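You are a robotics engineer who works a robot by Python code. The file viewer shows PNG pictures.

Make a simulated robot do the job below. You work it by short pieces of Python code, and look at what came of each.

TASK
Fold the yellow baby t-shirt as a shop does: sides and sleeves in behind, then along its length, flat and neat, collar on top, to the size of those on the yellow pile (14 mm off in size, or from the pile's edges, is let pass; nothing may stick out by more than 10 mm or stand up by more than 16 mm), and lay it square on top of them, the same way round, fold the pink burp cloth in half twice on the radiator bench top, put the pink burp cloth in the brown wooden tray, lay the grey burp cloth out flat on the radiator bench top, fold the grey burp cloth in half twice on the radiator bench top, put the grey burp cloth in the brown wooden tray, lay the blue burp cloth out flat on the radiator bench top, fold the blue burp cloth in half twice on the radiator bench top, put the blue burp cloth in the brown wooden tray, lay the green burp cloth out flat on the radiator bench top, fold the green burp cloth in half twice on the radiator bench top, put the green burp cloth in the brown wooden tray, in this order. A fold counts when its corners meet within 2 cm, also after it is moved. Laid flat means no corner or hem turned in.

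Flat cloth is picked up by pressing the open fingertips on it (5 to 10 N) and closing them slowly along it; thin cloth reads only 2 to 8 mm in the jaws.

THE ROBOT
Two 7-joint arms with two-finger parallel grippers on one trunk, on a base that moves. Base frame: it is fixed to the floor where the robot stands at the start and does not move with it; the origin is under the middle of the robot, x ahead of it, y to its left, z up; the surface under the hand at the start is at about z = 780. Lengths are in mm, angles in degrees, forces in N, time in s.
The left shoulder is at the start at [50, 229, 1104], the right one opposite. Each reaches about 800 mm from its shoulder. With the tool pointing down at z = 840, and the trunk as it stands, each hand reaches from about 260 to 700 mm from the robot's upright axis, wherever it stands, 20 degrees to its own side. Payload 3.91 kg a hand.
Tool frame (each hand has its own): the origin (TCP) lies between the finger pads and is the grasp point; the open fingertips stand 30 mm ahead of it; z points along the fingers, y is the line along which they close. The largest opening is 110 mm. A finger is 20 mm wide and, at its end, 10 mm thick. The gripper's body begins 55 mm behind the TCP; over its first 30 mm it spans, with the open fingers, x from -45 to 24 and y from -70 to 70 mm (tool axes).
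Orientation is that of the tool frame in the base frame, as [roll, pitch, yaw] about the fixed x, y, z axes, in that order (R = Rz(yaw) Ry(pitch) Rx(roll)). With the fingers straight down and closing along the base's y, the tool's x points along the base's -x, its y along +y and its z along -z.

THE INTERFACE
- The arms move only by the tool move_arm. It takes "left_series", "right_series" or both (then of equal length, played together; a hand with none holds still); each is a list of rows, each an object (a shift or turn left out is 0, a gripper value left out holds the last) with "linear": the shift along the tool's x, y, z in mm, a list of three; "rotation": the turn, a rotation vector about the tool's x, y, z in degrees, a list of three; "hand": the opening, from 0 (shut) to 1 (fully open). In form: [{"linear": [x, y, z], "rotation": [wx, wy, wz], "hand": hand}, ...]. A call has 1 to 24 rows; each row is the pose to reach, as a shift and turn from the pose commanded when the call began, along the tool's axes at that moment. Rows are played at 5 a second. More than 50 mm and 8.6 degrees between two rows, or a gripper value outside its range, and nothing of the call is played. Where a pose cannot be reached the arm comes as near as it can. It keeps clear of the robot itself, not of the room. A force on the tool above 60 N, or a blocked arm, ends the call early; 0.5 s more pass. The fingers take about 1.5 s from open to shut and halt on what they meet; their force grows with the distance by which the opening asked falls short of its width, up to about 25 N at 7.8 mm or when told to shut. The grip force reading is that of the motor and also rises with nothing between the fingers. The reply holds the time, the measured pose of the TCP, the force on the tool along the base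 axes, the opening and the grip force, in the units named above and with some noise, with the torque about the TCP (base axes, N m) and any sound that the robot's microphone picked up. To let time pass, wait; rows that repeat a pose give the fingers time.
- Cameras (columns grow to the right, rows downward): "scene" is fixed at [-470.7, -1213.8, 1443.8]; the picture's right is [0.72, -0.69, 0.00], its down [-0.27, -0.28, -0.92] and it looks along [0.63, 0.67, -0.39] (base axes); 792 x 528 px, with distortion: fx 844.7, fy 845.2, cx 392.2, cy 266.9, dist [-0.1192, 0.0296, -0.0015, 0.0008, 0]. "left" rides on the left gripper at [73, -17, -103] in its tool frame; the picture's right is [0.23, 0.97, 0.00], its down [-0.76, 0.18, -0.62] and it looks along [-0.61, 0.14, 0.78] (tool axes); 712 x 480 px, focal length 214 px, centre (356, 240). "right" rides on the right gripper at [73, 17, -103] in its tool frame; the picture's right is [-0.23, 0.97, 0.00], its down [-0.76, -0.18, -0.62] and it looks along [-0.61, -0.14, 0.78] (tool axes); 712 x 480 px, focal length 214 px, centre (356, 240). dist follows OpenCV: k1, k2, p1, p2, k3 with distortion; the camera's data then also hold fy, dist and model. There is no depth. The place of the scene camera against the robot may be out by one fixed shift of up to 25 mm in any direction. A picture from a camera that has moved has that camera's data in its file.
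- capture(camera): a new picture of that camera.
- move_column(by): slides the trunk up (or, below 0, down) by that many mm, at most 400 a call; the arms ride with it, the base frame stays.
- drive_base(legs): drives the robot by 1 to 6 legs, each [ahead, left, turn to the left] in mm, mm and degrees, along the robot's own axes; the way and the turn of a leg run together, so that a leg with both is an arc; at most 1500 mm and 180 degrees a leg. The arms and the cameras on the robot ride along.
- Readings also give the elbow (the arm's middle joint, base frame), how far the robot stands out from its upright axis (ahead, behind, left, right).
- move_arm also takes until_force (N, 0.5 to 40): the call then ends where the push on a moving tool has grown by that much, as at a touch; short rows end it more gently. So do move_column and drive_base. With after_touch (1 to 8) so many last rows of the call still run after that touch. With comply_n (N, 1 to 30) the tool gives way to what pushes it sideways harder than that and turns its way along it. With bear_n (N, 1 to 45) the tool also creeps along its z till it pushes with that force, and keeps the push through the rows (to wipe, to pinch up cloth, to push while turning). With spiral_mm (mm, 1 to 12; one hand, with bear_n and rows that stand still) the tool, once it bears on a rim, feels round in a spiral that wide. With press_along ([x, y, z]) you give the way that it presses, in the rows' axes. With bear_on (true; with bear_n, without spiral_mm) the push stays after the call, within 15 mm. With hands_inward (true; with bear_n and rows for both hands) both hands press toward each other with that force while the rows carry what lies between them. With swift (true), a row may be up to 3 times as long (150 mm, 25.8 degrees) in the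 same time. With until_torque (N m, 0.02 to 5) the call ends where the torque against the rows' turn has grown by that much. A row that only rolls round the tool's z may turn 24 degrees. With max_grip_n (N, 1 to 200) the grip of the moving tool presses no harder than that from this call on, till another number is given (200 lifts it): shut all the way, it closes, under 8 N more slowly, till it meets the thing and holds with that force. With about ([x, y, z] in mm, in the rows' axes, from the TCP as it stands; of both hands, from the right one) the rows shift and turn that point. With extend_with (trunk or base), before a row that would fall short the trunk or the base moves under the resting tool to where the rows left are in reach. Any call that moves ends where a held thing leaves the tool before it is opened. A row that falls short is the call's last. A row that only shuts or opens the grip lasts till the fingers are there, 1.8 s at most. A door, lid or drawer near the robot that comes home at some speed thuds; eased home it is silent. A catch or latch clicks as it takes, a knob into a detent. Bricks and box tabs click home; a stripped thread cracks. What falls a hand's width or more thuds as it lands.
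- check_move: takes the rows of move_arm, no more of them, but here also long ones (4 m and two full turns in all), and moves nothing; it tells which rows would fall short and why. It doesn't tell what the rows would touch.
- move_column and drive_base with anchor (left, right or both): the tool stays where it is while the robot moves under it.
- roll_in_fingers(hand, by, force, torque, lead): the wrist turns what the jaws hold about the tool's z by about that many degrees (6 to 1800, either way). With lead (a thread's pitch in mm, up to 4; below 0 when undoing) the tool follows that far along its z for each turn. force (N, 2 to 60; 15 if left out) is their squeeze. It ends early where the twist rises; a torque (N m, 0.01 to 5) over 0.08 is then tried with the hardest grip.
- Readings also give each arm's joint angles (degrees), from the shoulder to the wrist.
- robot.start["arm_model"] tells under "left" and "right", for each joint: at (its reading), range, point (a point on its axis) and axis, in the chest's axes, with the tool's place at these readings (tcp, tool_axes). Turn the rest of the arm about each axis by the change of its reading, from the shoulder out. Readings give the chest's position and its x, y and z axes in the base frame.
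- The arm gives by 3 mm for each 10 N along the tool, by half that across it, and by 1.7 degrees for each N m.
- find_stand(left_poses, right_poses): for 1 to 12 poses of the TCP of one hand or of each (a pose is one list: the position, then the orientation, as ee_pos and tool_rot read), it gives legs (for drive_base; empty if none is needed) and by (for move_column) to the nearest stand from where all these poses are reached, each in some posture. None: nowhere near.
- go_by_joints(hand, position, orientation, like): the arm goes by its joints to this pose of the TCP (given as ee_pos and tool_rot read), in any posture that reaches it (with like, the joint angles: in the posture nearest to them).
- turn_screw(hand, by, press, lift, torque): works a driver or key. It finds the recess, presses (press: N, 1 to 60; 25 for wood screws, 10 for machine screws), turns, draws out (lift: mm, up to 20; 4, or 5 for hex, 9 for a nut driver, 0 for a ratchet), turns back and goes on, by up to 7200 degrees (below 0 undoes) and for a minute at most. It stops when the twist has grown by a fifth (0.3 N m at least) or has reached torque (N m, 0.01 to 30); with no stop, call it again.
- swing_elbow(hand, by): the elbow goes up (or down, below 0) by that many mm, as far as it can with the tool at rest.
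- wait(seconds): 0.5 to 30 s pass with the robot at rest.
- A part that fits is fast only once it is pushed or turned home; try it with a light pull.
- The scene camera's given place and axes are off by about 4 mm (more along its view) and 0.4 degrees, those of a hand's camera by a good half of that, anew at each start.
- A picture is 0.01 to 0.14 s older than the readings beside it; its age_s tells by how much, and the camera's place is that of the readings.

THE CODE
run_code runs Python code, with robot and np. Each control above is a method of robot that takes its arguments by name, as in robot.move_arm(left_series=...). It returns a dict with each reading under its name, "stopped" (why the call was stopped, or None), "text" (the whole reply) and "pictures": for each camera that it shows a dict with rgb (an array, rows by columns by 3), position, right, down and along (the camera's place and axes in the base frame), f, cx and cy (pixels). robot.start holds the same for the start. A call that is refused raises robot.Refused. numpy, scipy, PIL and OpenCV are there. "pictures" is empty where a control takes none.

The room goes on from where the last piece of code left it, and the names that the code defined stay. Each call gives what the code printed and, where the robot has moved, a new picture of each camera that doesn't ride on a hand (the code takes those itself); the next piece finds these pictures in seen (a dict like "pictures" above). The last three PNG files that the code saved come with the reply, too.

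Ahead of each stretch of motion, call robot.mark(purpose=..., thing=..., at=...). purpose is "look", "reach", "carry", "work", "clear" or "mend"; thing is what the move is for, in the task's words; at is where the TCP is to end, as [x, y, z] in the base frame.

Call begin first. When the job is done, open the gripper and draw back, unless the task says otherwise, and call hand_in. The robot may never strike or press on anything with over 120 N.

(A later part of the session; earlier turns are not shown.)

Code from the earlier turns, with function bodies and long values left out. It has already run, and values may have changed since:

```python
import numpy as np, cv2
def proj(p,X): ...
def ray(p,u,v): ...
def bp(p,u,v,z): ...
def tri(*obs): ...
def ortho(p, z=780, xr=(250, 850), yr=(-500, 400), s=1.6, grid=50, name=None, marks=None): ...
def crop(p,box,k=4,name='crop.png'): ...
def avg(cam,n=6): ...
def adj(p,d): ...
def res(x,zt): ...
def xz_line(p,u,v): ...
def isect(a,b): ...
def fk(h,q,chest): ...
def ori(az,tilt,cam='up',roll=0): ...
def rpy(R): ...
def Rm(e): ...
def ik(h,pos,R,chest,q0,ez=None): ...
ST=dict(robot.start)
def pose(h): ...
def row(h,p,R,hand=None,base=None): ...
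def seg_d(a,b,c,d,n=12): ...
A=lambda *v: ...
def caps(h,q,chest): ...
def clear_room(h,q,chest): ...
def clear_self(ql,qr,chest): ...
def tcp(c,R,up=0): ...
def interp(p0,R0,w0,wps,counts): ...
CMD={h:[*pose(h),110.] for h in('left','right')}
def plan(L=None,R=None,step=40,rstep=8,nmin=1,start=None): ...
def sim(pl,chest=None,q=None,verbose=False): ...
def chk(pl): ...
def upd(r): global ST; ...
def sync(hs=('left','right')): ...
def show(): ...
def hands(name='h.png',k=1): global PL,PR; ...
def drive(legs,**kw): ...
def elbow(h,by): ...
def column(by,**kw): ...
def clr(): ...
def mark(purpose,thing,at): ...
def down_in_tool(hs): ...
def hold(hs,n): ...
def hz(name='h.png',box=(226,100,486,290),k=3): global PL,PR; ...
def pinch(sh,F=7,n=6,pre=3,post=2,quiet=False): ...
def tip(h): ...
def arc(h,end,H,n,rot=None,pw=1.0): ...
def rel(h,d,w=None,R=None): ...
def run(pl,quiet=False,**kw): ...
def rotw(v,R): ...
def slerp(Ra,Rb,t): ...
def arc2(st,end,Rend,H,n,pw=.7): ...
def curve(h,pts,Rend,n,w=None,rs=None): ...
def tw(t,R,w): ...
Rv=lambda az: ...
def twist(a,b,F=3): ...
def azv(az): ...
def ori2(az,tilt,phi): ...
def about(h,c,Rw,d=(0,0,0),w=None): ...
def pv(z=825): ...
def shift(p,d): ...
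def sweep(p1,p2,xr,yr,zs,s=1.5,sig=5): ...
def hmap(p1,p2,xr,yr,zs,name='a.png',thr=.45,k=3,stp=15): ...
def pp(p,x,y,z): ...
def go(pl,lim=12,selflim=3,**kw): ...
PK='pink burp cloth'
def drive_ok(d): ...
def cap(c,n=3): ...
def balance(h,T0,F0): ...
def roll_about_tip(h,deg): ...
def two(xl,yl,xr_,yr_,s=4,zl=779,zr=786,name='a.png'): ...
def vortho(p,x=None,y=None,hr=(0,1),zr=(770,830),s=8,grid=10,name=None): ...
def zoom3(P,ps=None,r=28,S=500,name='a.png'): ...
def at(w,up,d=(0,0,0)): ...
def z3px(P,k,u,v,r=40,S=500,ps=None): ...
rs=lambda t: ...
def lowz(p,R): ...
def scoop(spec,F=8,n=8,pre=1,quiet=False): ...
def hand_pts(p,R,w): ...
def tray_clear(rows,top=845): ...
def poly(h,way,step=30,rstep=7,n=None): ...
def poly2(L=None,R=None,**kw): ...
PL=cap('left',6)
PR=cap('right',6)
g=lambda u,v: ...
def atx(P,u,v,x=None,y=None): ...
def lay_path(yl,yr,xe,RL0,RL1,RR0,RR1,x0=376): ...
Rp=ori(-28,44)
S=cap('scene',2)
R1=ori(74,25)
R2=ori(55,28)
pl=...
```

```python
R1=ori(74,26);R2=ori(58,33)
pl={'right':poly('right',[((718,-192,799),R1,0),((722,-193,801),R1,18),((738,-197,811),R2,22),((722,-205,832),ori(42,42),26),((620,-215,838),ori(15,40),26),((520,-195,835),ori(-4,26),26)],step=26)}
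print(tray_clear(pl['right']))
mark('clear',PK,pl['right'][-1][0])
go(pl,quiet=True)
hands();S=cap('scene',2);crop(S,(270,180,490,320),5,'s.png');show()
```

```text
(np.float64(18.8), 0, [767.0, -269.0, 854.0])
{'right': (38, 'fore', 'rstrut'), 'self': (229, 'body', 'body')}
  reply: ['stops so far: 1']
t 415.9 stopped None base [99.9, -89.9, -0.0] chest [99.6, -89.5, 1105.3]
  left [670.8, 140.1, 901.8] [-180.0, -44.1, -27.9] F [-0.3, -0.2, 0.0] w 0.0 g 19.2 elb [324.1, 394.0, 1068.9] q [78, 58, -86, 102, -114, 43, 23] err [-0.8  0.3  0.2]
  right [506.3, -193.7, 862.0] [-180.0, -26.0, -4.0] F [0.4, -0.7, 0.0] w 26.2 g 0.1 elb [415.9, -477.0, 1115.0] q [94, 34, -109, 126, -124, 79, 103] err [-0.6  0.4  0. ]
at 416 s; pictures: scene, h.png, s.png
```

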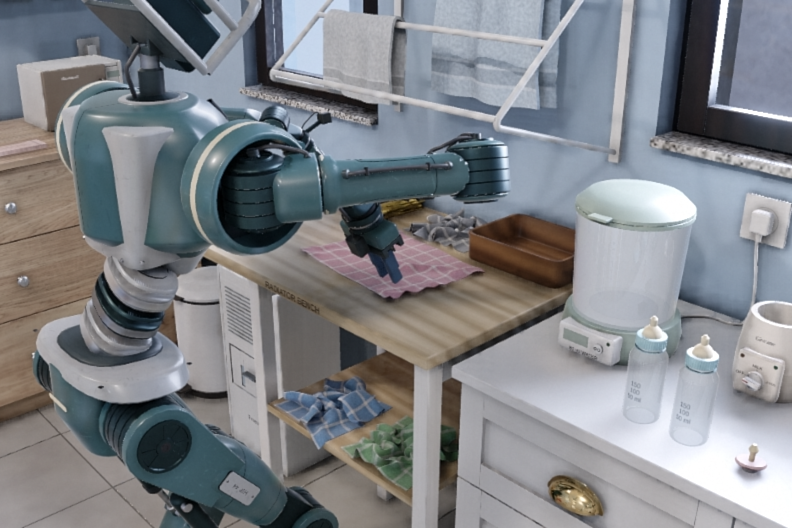

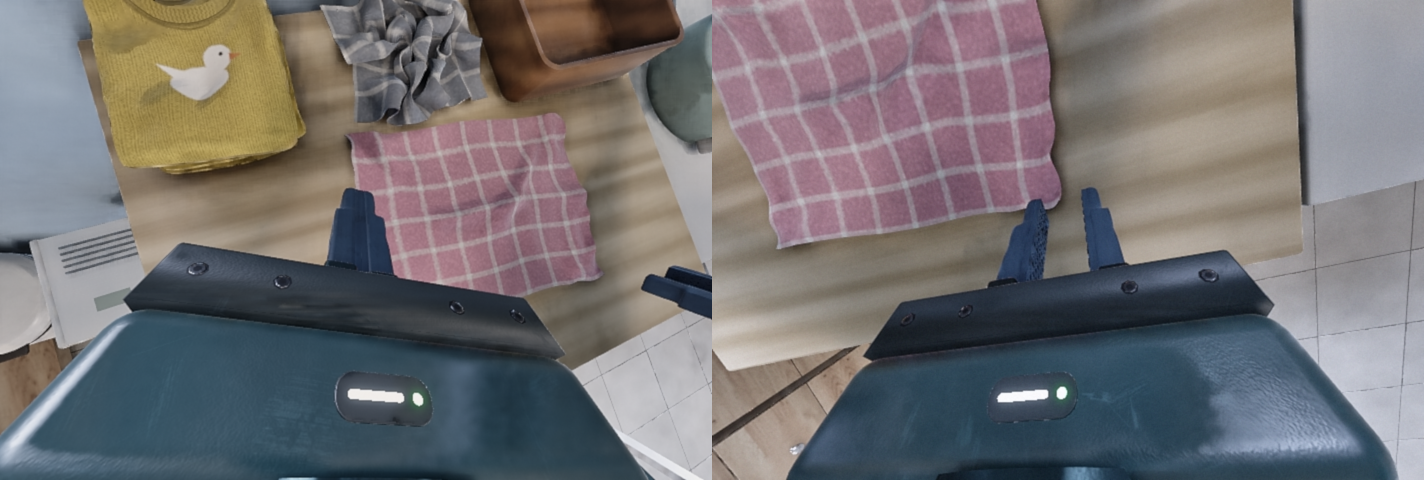

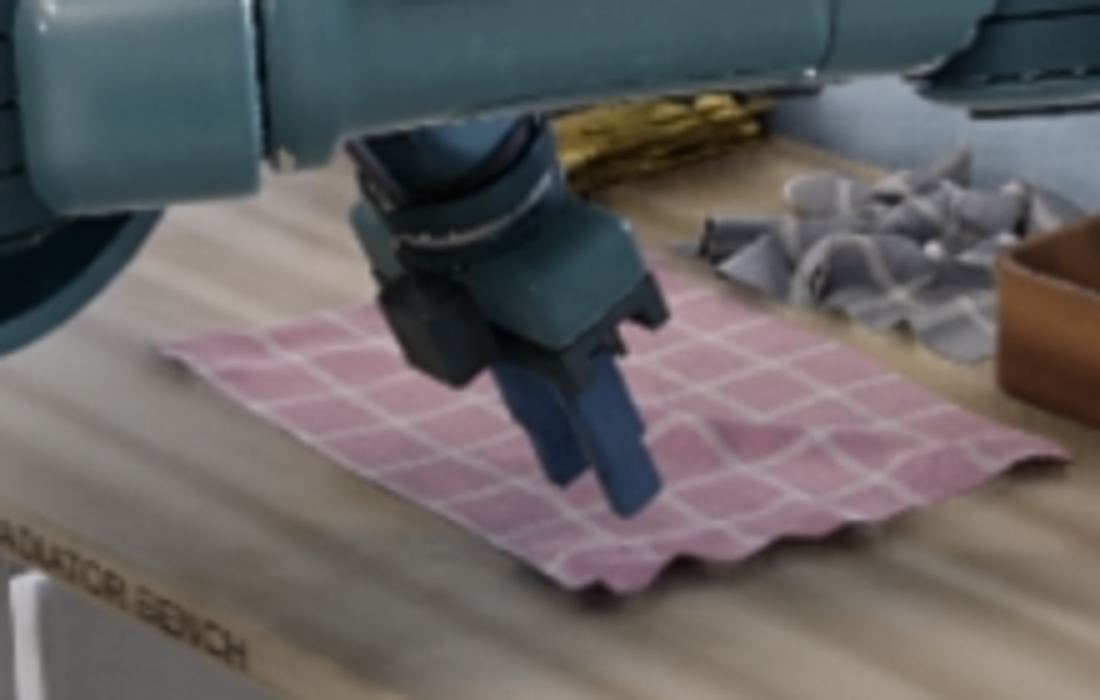

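```python
ortho(PL,780,xr=(470,830),yr=(-260,160),s=2.6,grid=20,name='a.png')
ortho(PR,787,xr=(470,830),yr=(-260,160),s=2.6,grid=20,name='b.png')
crop(PR,(300,140,380,230),10,'c.png')
```

```text
at 416 s; pictures: a.png, b.png, c.png
```

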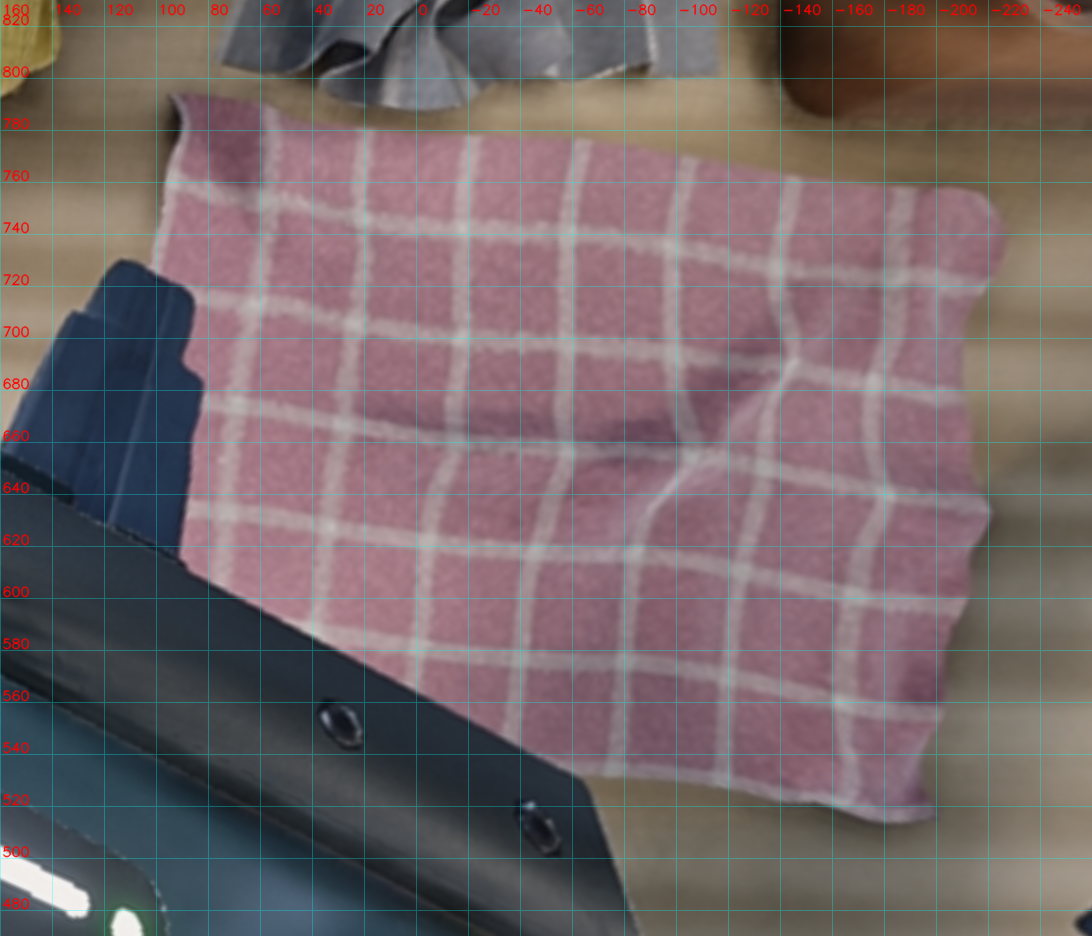

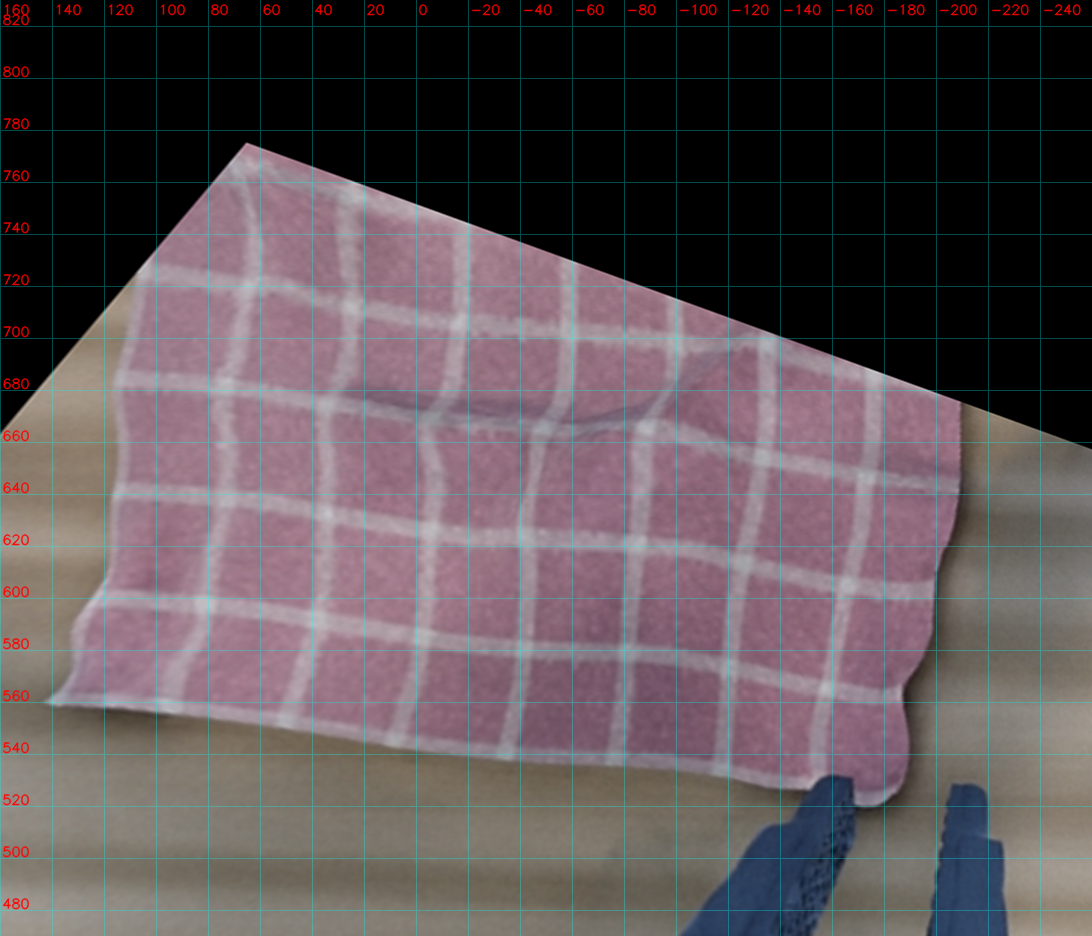

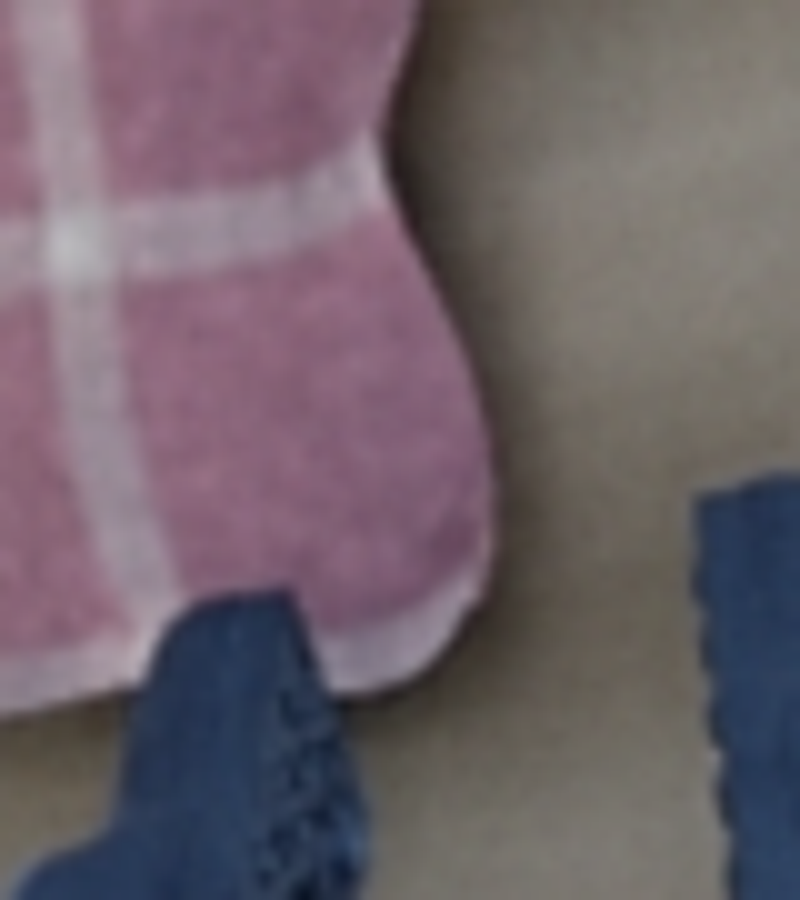

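```python
RLf=ori2(-7,38,2);RRn=ori2(-7,22,2)
pL=tcp((740,-207),RLf,28);pR=tcp((537,-178),RRn,22)
pl=poly2(L=[((715,-30,860),ori(-18,42),16),(pL+30*RLf[:,2],RLf,28)],R=[(pR+30*RRn[:,2],RRn,28)],step=40)
mark('reach',PK,pL)
go(pl,quiet=True)
hands();two(742,-210,537,-180,s=7);show();clr()
```

```text
sim 9 rows {'left': (47, 'wrist', 'bar', 0), 'lefterr': 0, 'right': (104, 'fore', 'rstrut', 8), 'righterr': 0, 'self': (-17, 'fore', 'cam', 8)}
check: every row is in reach

Traceback (most recent call last):
  File "code172", line 5, in <module>
    go(pl,quiet=True)
    ~~^^^^^^^^^^^^^^^
  File "code57", line 8, in go
    if bad: print(t);raise RuntimeError('not run: %s'%bad)
                     ^^^^^^^^^^^^^^^^^^^^^^^^^^^^^^^^^^^^^
RuntimeError: not run: ['self']
at 416 s; pictures: scene
```

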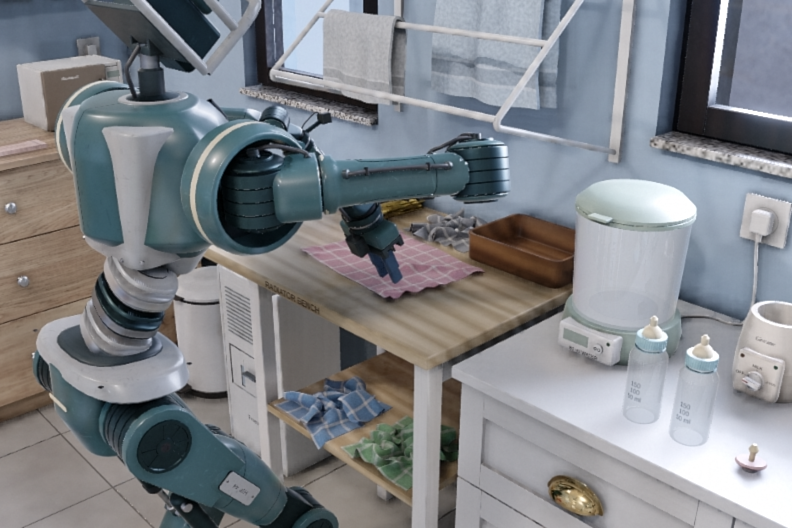

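```python
import io,contextlib,copy
def simq(pl,**k):
    b=io.StringIO()
    with contextlib.redirect_stdout(b): q=sim(pl,**k)
    t=b.getvalue();return eval(t[t.index('{'):t.index('}')+1],{'np':np}),q
def chain(stages):
    """simulate successive poly2 stages without moving"""
    save={h:list(CMD[h]) for h in CMD};q=None;out=[]
    try:
        for st in stages:
            pl=poly2(**st,step=30);w,q=simq(pl,q=q);out.append({k:(v[:3] if isinstance(v,tuple) else float(v)) for k,v in w.items()})
            for h in pl:CMD[h]=list(pl[h][-1])
    finally:
        for h in save:CMD[h]=save[h]
    return out,q
def arc_way(a,b,R0,R1,apex=95,w=0):
    a=np.asarray(a,float);b=np.asarray(b,float);W=[]
    for f,hh,g in((.05,.35,.05),(.2,.78,.15),(.45,1,.4),(.72,.85,.7),(.92,.42,.95),(1,0,1)):
        W.append((a+(b-a)*f+A(0,0,apex*hh),slerp(R0,R1,g),w))
    return W
for tl,tr,al,ar in((30,45,-7,-7),(25,50,-7,-7),(30,55,-7,-7),(25,45,-15,5),(35,55,-7,-7)):
    RLf=ori2(al,tl,2);RRn=ori2(ar,tr,2)
    a=A(742,-197,786);b=A(539,-168,793)
    o,q=chain([dict(L=[((715,-30,850),ori(-18,40),16),(a+A(0,0,20),RLf,28),(a,RLf,28)],R=[(b+A(0,0,20),RRn,28),(b+A(0,0,20),RRn,28),(b,RRn,28)]),
       dict(L=arc_way(a,(776,78,795),RLf,rotw((-20,0,0),RLf),85),R=arc_way(b,(573,107,802),RRn,rotw((-20,0,0),RRn),85))])
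    print(tl,tr,al,ar);[print('   ',x) for x in o];print('   ',q['left'].round(),q['right'].round())
```

```text
30 45 -7 -7
    {'left': (48, 'wrist', 'bar'), 'lefterr': 0.0, 'right': (89, 'elbow', 'rstrut'), 'righterr': 0.0, 'self': (37, 'fore', 'cam')}
    {'left': (23, 'fore', 'bar'), 'lefterr': 0.0, 'right': (52, 'elbow', 'bar'), 'righterr': 45.2, 'self': (21, 'fore', 'cam')}
    [  66.   32.  -73.   66. -108.   49.   29.] [  62.  -23.  -93.   65. -164.  101.   84.]
25 50 -7 -7
    {'left': (48, 'wrist', 'bar'), 'lefterr': 3.4, 'right': (87, 'elbow', 'rstrut'), 'righterr': 0.0, 'self': (51, 'fore', 'cam')}
    {'left': (7, 'wrist', 'towel2'), 'lefterr': 0.0, 'right': (54, 'elbow', 'bar'), 'righterr': 44.2, 'self': (38, 'fore', 'cam')}
    [  70.   30.  -76.   60. -101.   53.   24.] [  64.  -23.  -98.   67. -164.  100.   87.]
30 55 -7 -7
    {'left': (48, 'wrist', 'bar'), 'lefterr': 0.0, 'right': (83, 'elbow', 'rstrut'), 'righterr': 0.0, 'self': (56, 'fore', 'cam')}
    {'left': (23, 'fore', 'bar'), 'lefterr': 0.0, 'right': (55, 'elbow', 'bar'), 'righterr': 44.9, 'self': (38, 'fore', 'cam')}
    [  66.   32.  -73.   66. -108.   49.   29.] [  66.  -23. -102.   68. -164.  100.   91.]
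25 45 -15 5
    {'left': (48, 'wrist', 'bar'), 'lefterr': 0.0, 'right': (112, 'elbow', 'rstrut'), 'righterr': 0.0, 'self': (53, 'fore', 'cam')}
    {'left': (6, 'wrist', 'towel2'), 'lefterr': 0.0, 'right': (50, 'elbow', 'bar'), 'righterr': 18.6, 'self': (29, 'fore', 'cam')}
    [  67.   30.  -69.   59. -100.   54.   11.] [  61.  -23.  -90.   65. -164.   96.   74.]
35 55 -7 -7
    {'left': (48, 'wrist', 'bar'), 'lefterr': 0.0, 'right': (83, 'elbow', 'rstrut'), 'righterr': 0.0, 'self': (49, 'fore', 'cam')}
    {'left': (32, 'fore', 'bar'), 'lefterr': 0.0, 'right': (55, 'elbow', 'bar'), 'righterr': 44.9, 'self': (31, 'fore', 'cam')}
    [  66.   35.  -76.   71. -114.   43.   36.] [  66.  -23. -102.   68. -164.  100.   91.]
at 416 s; pictures: none, as the robot has not moved
```

```python
def chain(stages,q=None):
    save={h:list(CMD[h]) for h in CMD};out=[]
    try:
        for st in stages:
            pl=poly2(**st,step=30);w,q=simq(pl,q=q);out.append({k:(v[:3] if isinstance(v,tuple) else float(v)) for k,v in w.items()})
            for h in pl:CMD[h]=list(pl[h][-1])
    finally:
        for h in save:CMD[h]=save[h]
    return out,q
def qlow(h,ez):
    ch=np.array(ST['chest position']);q=np.array(ST[h+'_joint angles'],float);z0=fk(h,q,ch)[2][3][2]
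    for z in np.linspace(z0,ez,8)[1:]: q,e,pts=ik(h,CMD[h][0],CMD[h][1],ch,q,ez=z)
    return q,pts[3].round()
for ez in(1000,920):
  q0={'left':np.array(ST['left_joint angles'],float),'right':qlow('right',ez)[0]};print(qlow('right',ez))
  for tl,tr,al,ar,ae,ro in((35,50,-7,-7,-7,-20),(35,50,-7,0,10,-12),(35,45,-7,0,10,-12)):
    RLf=ori2(al,tl,2);RRn=ori2(ar,tr,2)
    a=A(742,-197,786);b=A(539,-168,793)
    o,q=chain([dict(L=[((715,-30,850),ori(-18,40),16),(a+A(0,0,20),RLf,28),(a,RLf,28)],R=[(b+A(0,0,20),RRn,28),(b+A(0,0,20),RRn,28),(b,RRn,28)]),
       dict(L=arc_way(a,(776,78,795),RLf,rotw((-20,0,0),RLf),85),R=arc_way(b,(573,107,802),RRn,rotw((ro,0,0),ori(ae,tr)),85))],q=q0)
    print(tl,tr,al,ar,ae);[print('   ',x) for x in o];print('   ',q['left'].round(),q['right'].round(),fk('right',q['right'],np.array(ST['chest position']))[2][3].round())
```

```text
(array([  65.58393366,   36.10909388,  -80.07237574,  126.16234972,
       -134.95734868,   97.18875088,   87.70093671]), array([ 390., -485., 1000.]))
35 50 -7 -7 -7
    {'left': (48, 'wrist', 'bar'), 'lefterr': 0.0, 'right': (122, 'elbow', 'rstrut'), 'righterr': 0.0, 'self': (39, 'fore', 'cam')}
    {'left': (32, 'fore', 'bar'), 'lefterr': 0.0, 'right': (72, 'elbow', 'bar'), 'righterr': 48.3, 'self': (20, 'fore', 'cam')}
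    [  66.   35.  -76.   71. -114.   43.   36.] [  64.  -23.  -98.   66. -164.  101.   86.] [ 397. -179.  980.]
35 50 -7 0 10
    {'left': (48, 'wrist', 'bar'), 'lefterr': 0.0, 'right': (99, 'elbow', 'rstrut'), 'righterr': 0.0, 'self': (41, 'fore', 'cam')}
    {'left': (32, 'fore', 'bar'), 'lefterr': 0.0, 'right': (51, 'elbow', 'bar'), 'righterr': 0.0, 'self': (28, 'fore', 'cam')}
    [  66.   35.  -76.   71. -114.   43.   36.] [  76.  -23. -108.   70. -147.   84.   91.] [ 418. -180. 1033.]
35 45 -7 0 10
    {'left': (48, 'wrist', 'bar'), 'lefterr': 0.0, 'right': (134, 'cam', 'bar'), 'righterr': 0.0, 'self': (30, 'fore', 'cam')}
    {'left': (32, 'fore', 'bar'), 'lefterr': 0.0, 'right': (86, 'elbow', 'rstrut'), 'righterr': 0.0, 'self': (18, 'fore', 'cam')}
    [  66.   35.  -76.   71. -114.   43.   36.] [  72.  -22. -101.   68. -148.   86.   83.] [ 414. -183. 1014.]
(array([  46.01454655,   30.05069718,  -59.72300417,  126.16601687,
       -146.72953187,  108.59072916,   73.43534833]), array([ 356., -459.,  920.]))
35 50 -7 -7 -7
    {'left': (48, 'wrist', 'bar'), 'lefterr': 0.0, 'right': (122, 'elbow', 'rstrut'), 'righterr': 0.0, 'self': (39, 'fore', 'cam')}
    {'left': (32, 'fore', 'bar'), 'lefterr': 0.0, 'right': (72, 'elbow', 'bar'), 'righterr': 48.3, 'self': (20, 'fore', 'cam')}
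    [  66.   35.  -76.   71. -114.   43.   36.] [  64.  -23.  -98.   66. -164.  101.   86.] [ 397. -179.  980.]
35 50 -7 0 10
    {'left': (48, 'wrist', 'bar'), 'lefterr': 0.0, 'right': (99, 'elbow', 'rstrut'), 'righterr': 0.0, 'self': (41, 'fore', 'cam')}
    {'left': (32, 'fore', 'bar'), 'lefterr': 0.0, 'right': (51, 'elbow', 'bar'), 'righterr': 0.0, 'self': (28, 'fore', 'cam')}
    [  66.   35.  -76.   71. -114.   43.   36.] [  76.  -23. -108.   70. -147.   84.   91.] [ 418. -180. 1033.]
35 45 -7 0 10
    {'left': (48, 'wrist', 'bar'), 'lefterr': 0.0, 'right': (134, 'cam', 'bar'), 'righterr': 0.0, 'self': (30, 'fore', 'cam')}
    {'left': (32, 'fore', 'bar'), 'lefterr': 0.0, 'right': (86, 'elbow', 'rstrut'), 'righterr': 0.0, 'self': (18, 'fore', 'cam')}
    [  66.   35.  -76.   71. -114.   43.   36.] [  72.  -22. -101.   68. -148.   86.   83.] [ 414. -183. 1014.]
at 416 s; pictures: none, as the robot has not moved
```

```python
RLf=ori2(-7,35,2);RRn=ori2(0,50,2)
pL=tcp((739,-207),RLf,24);pR=tcp((541,-178),RRn,22)
pl=poly2(L=[((715,-30,850),ori(-18,40),16),(pL+30*RLf[:,2],RLf,28)],R=[(pR+30*RRn[:,2],RRn,28)],step=40)
save={h:list(CMD[h]) for h in CMD}
for h in pl:CMD[h]=list(pl[h][-1])
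pl2=poly2(L=arc_way(A(742,-197,786),(776,78,795),RLf,rotw((-20,0,0),RLf),85),R=arc_way(A(539,-168,793),(573,107,802),RRn,rotw((-12,0,0),ori(13,50)),85),step=30)
for h in save:CMD[h]=save[h]
chk({h:pl[h]+pl2[h] for h in pl})
mark('reach',PK,pL)
go(pl,quiet=True)
hands();two(742,-210,537,-180,s=7);show();clr()
```

```text
check: every row is in reach
{'left': (49, 'wrist', 'bar'), 'right': (112, 'elbow', 'rstrut'), 'self': (39, 'fore', 'cam')}
  reply: ['stops so far: 1']
Traceback (most recent call last):
  File "code176", line 11, in <module>
    hands();two(742,-210,537,-180,s=7);show();clr()
            ~~~^^^^^^^^^^^^^^^^^^^^^^^
  File "code69", line 10, in two
    a=ortho(PL,z=zl,xr=xl,yr=yl,s=s,grid=25);b=ortho(PR,z=zr,xr=xr_,yr=yr_,s=s,grid=25)
  File "code2", line 31, in ortho
    H=int((xr[1]-xr[0])*s);W=int((yr[1]-yr[0])*s)
           ~~^^^
TypeError: 'int' object is not subscriptable
at 418 s; pictures: scene, h.png
```

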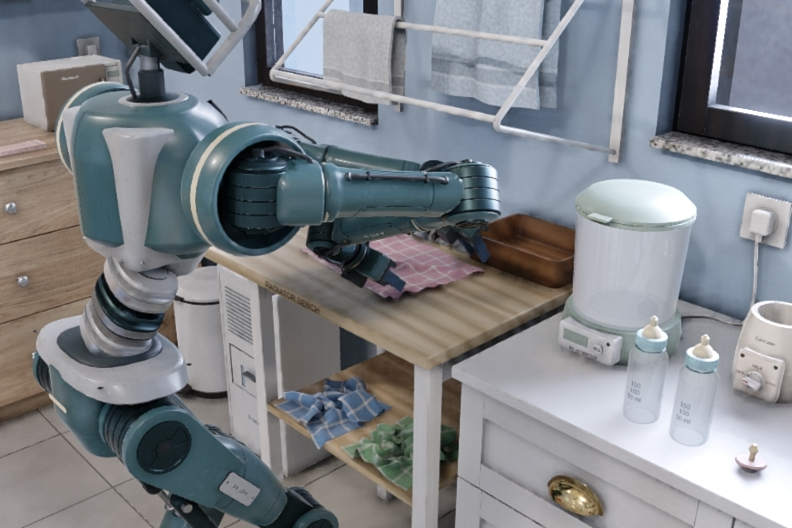

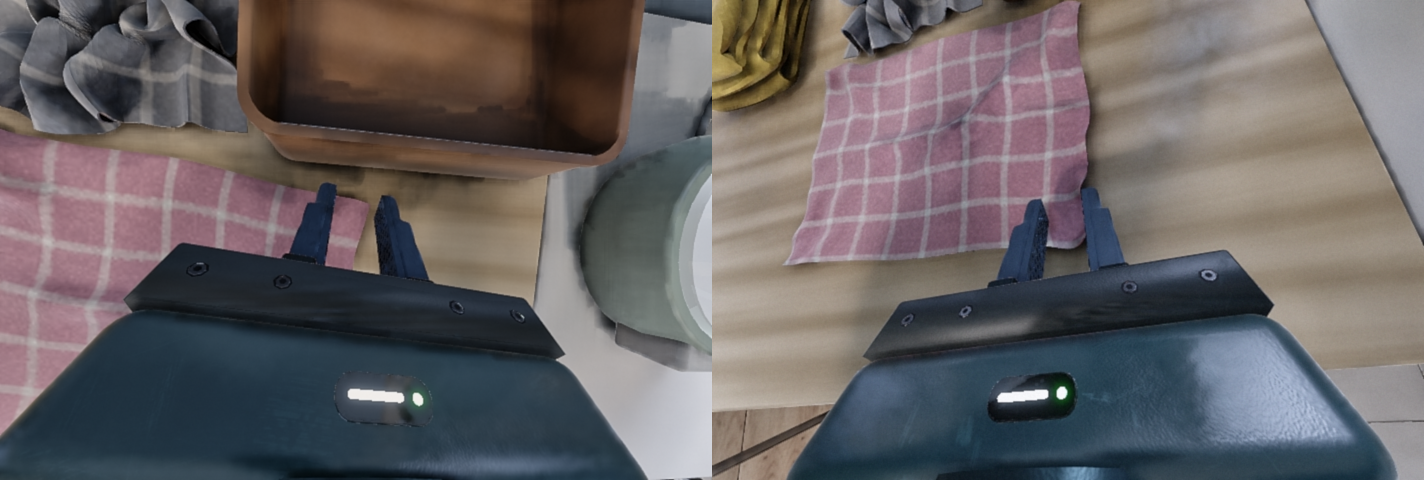

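```python
def two2(cl,cr,r=55,s=7,zl=780,zr=787,name='a.png'):
    two((cl[0]-r,cl[0]+r),(cl[1]-r,cl[1]+r),(cr[0]-r,cr[0]+r),(cr[1]-r,cr[1]+r),s=s,zl=zl,zr=zr,name=name)
two2((740,-205),(540,-175),zl=783,zr=790)
ortho(PR,787,xr=(490,830),yr=(-260,160),s=2.6,grid=20,name='b.png')
show();clr()
```

```text
cams [ 727. -194.  962.] [ 490. -202.  950.] tips [ 745.5 -208.   809.6] [ 546.1 -178.2  809.1]
t 418.4 stopped None base [99.8, -89.9, -0.0] chest [99.3, -89.5, 1103.5]
  left [727.5, -206.8, 834.8] [-177.6, -35.2, -8.3] F [-0.2, 0.0, 0.0] w 29.0 g 0.0 elb [433.1, 34.1, 1032.1] q [76, -16, -88, 38, -133, 62, 57] err [-0.8 -0.1  0.7]
  right [522.4, -178.8, 828.8] [-176.8, -50.0, -2.7] F [-0.1, -1.1, 0.7] w 26.2 g 0.1 elb [427.8, -453.2, 1072.1] q [86, 29, -120, 128, -162, 85, 118] err [-0.8  0.1  0.4]
[(81, 'fore', 'bar'), (111, 'elbow', 'rstrut')] (39, 'fore', 'cam')
at 418 s; pictures: a.png, b.png
```

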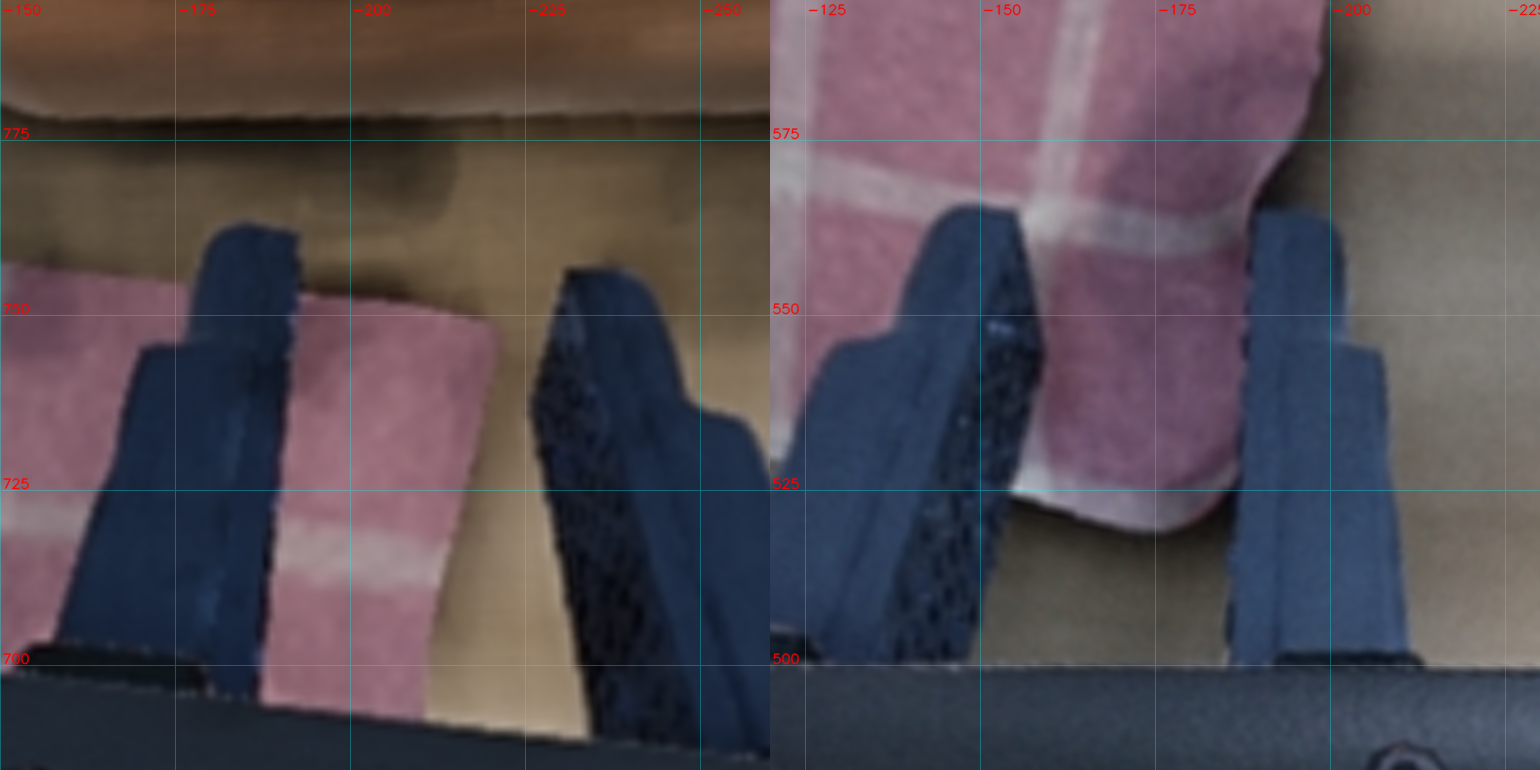

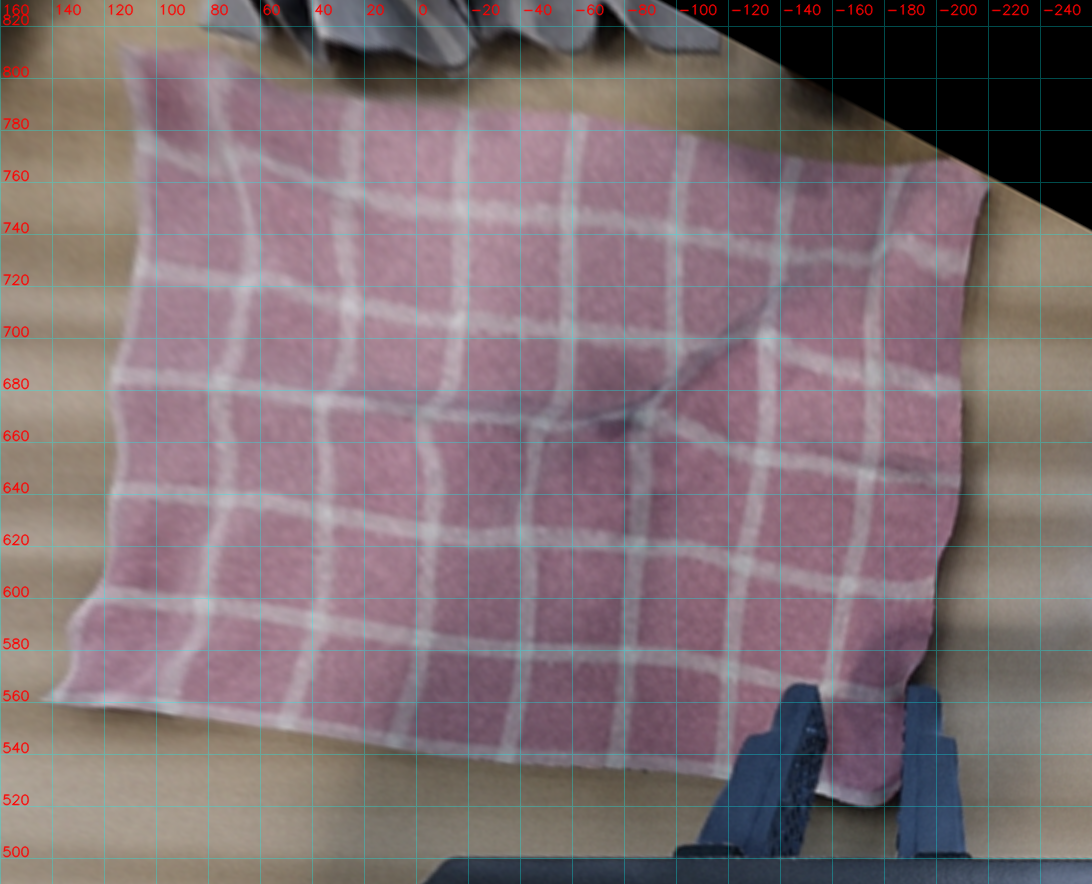

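```python
pL=tcp((733,-209),RLf,1);pR=tcp((540,-179),RRn,8)
mark('reach',PK,pL)
go(plan(L=[(pL,RLf,28)],R=[(pR,RRn,28)],step=12),quiet=True)
pinch({'left':12*azv(83),'right':12*azv(90)},F=6,n=6,pre=3,post=2)
hz()
```

```text
{'left': (91, 'fore', 'bar'), 'right': (105, 'elbow', 'rstrut'), 'self': (32, 'fore', 'cam')}
  reply: ['stops so far: 1']
  reply: ['stops so far: 1']
t 426.4 stopped None base [99.8, -89.9, -0.0] chest [98.2, -89.1, 1104.3]
  left [720.7, -198.1, 806.3] [-177.5, -35.2, -8.6] F [-2.2, -0.5, 7.2] w 2.2 g 12.4 elb [432.1, 44.0, 1017.9] q [73, -14, -90, 41, -135, 60, 59] err [0. 0. 0.]
  right [523.0, -167.5, 811.2] [-176.7, -50.6, -2.8] F [1.3, -1.4, 5.5] w 2.5 g 12.4 elb [436.0, -433.1, 1068.0] q [85, 25, -123, 124, -164, 85, 122] err [0. 0. 0.]
[(106, 'fore', 'bar'), (97, 'elbow', 'rstrut')] (31, 'fore', 'cam')
left contact z 777.2
right contact z 786.0
at 426 s; pictures: scene, h.png
```

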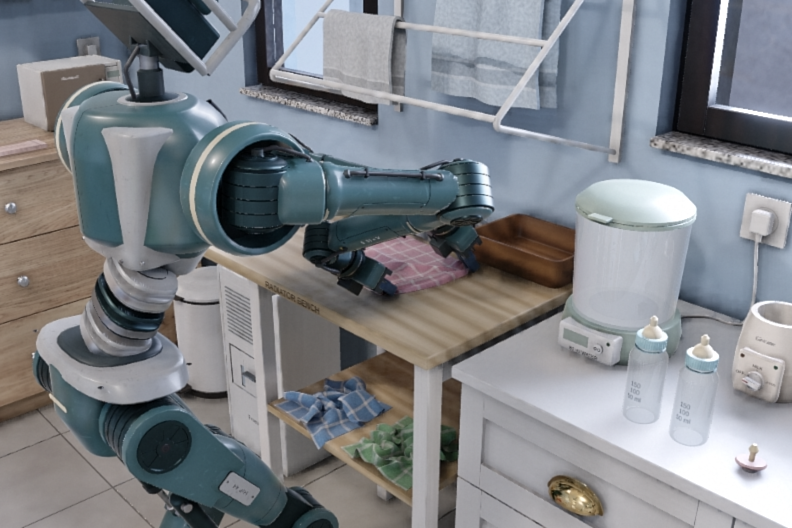

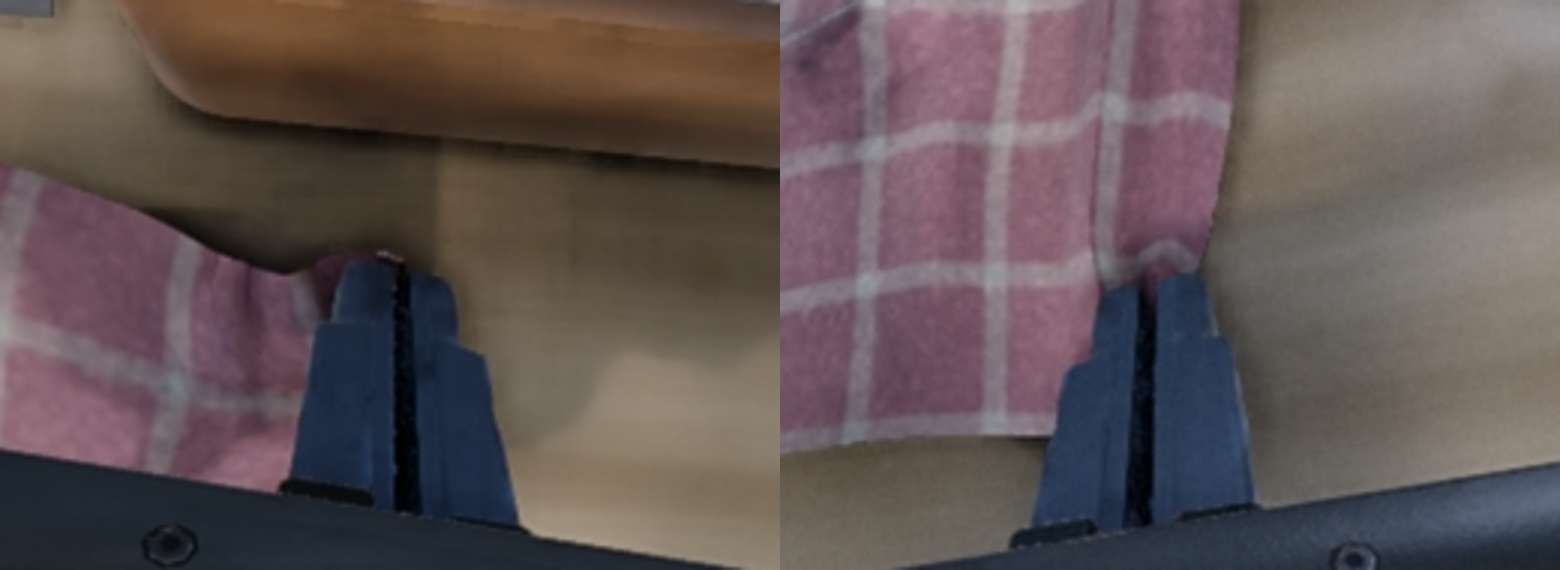

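```python
def arc_to(a,b,R0,R1,apex=88,w=0,upto=.86):
    a=np.asarray(a,float);b=np.asarray(b,float);W=[]
    for f,hh,g in((.04,.33,.03),(.2,.78,.15),(.45,1,.42),(.7,.87,.72),(upto,.5,.95)):
        W.append((a+(b-a)*f+A(0,0,apex*hh),slerp(R0,R1,g),w))
    return W
RLe=rotw((-20,0,0),RLf);RRe=rotw((-12,0,0),ori(13,50))
bL=A(781,75,793);bR=A(584,102,803)
pl=poly2(L=arc_to(tip('left'),bL,RLf,RLe,85),R=arc_to(tip('right'),bR,RRn,RRe,85),step=24)
print([round(np.linalg.norm(a[0]+30*a[1][:,2]-b[0]-30*b[1][:,2])) for a,b in zip(pl['left'],pl['right'])])
mark('work',PK,pl['left'][-1][0])
go(pl)
hands();S=cap('scene',2);crop(S,(270,160,490,320),5,'s.png')
```

```text
[195, 195, 195, 196, 196, 196, 197, 197, 198, 198, 198, 198]
{'left': (34, 'fore', 'bar'), 'right': (51, 'elbow', 'bar'), 'self': (32, 'fore', 'cam')}
  reply: ['stops so far: 1']
t 429.3 stopped None base [99.9, -89.9, -0.0] chest [99.4, -89.4, 1108.6]
  left [758.2, 47.3, 853.4] [159.2, -35.2, 5.1] F [-2.1, 0.1, 0.2] w 2.2 g 12.1 elb [409.0, 283.8, 1019.1] q [70, 31, -77, 73, -117, 48, 43] err [0. 0. 0.]
  right [555.7, 63.4, 860.2] [164.1, -46.0, 24.3] F [2.0, -1.8, 0.5] w 2.5 g 13.0 elb [445.0, -225.1, 1087.9] q [87, -14, -110, 86, -139, 82, 95] err [0. 0. 0.]
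[(67, 'wrist', 'towel2'), (72, 'elbow', 'bar')] (33, 'fore', 'cam')
at 429 s; pictures: scene, h.png, s.png
```

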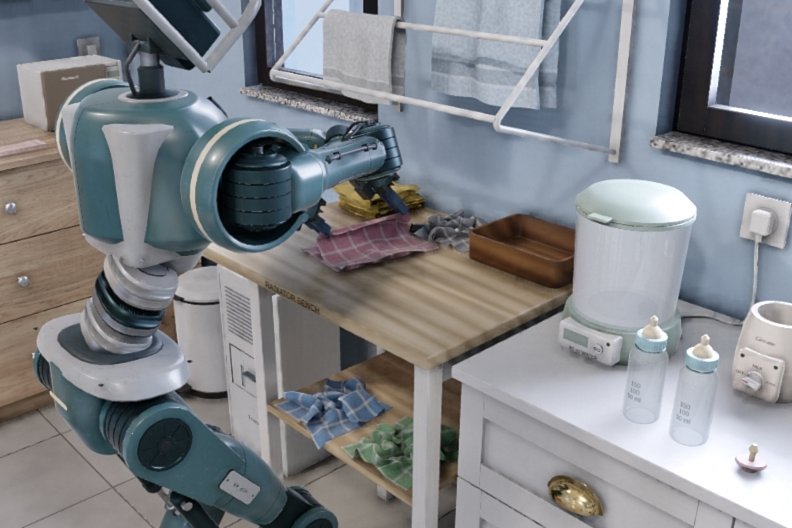

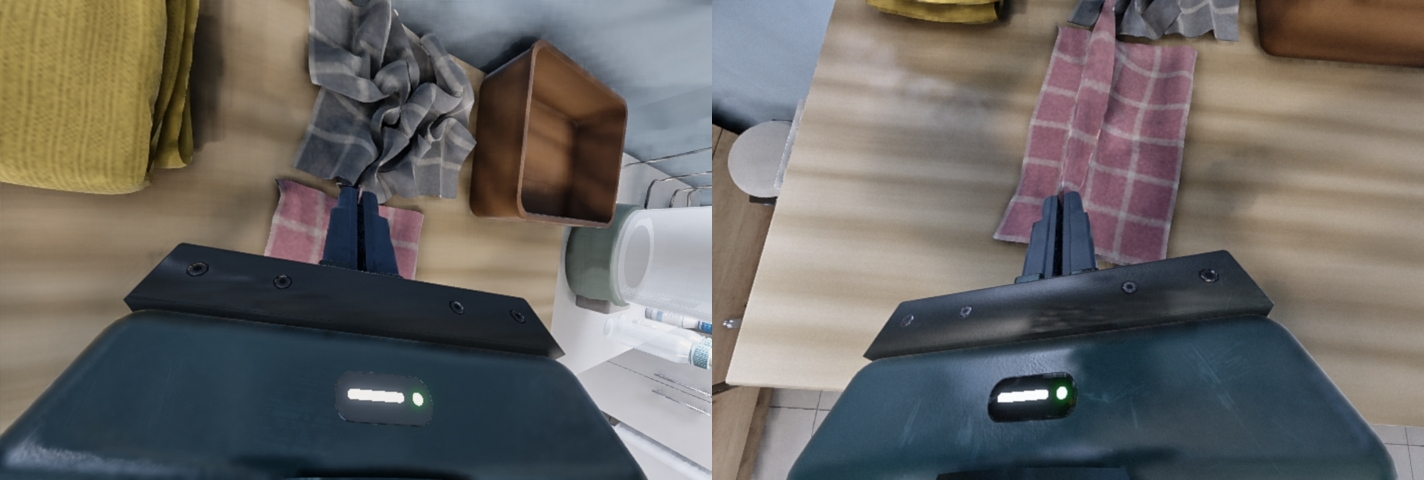

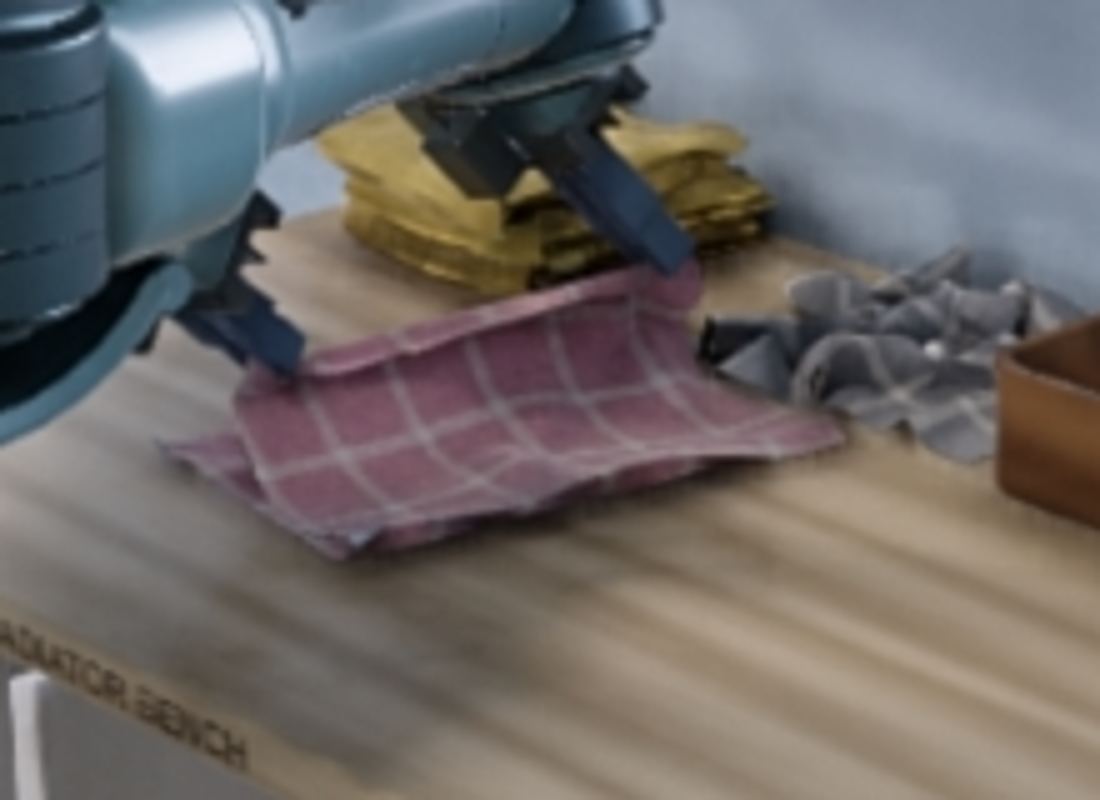

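```python
two2((765,70),(580,90),r=65,s=6,zl=782,zr=789)
print('L2',tri((PR,283,238),(S,302,248.5)),'L1',bp(PL,277,179,782))
```

```text
cams [759. 100. 969.] [530.  62. 985.] tips [775.2  38.1 830.5] [578.   64.5 840.2]
L2 (array([560.5, 130.2, 782. ]), [0.8, 0.8]) L1 [792.59396096  88.19231216 782.        ]
at 429 s; pictures: a.png
```

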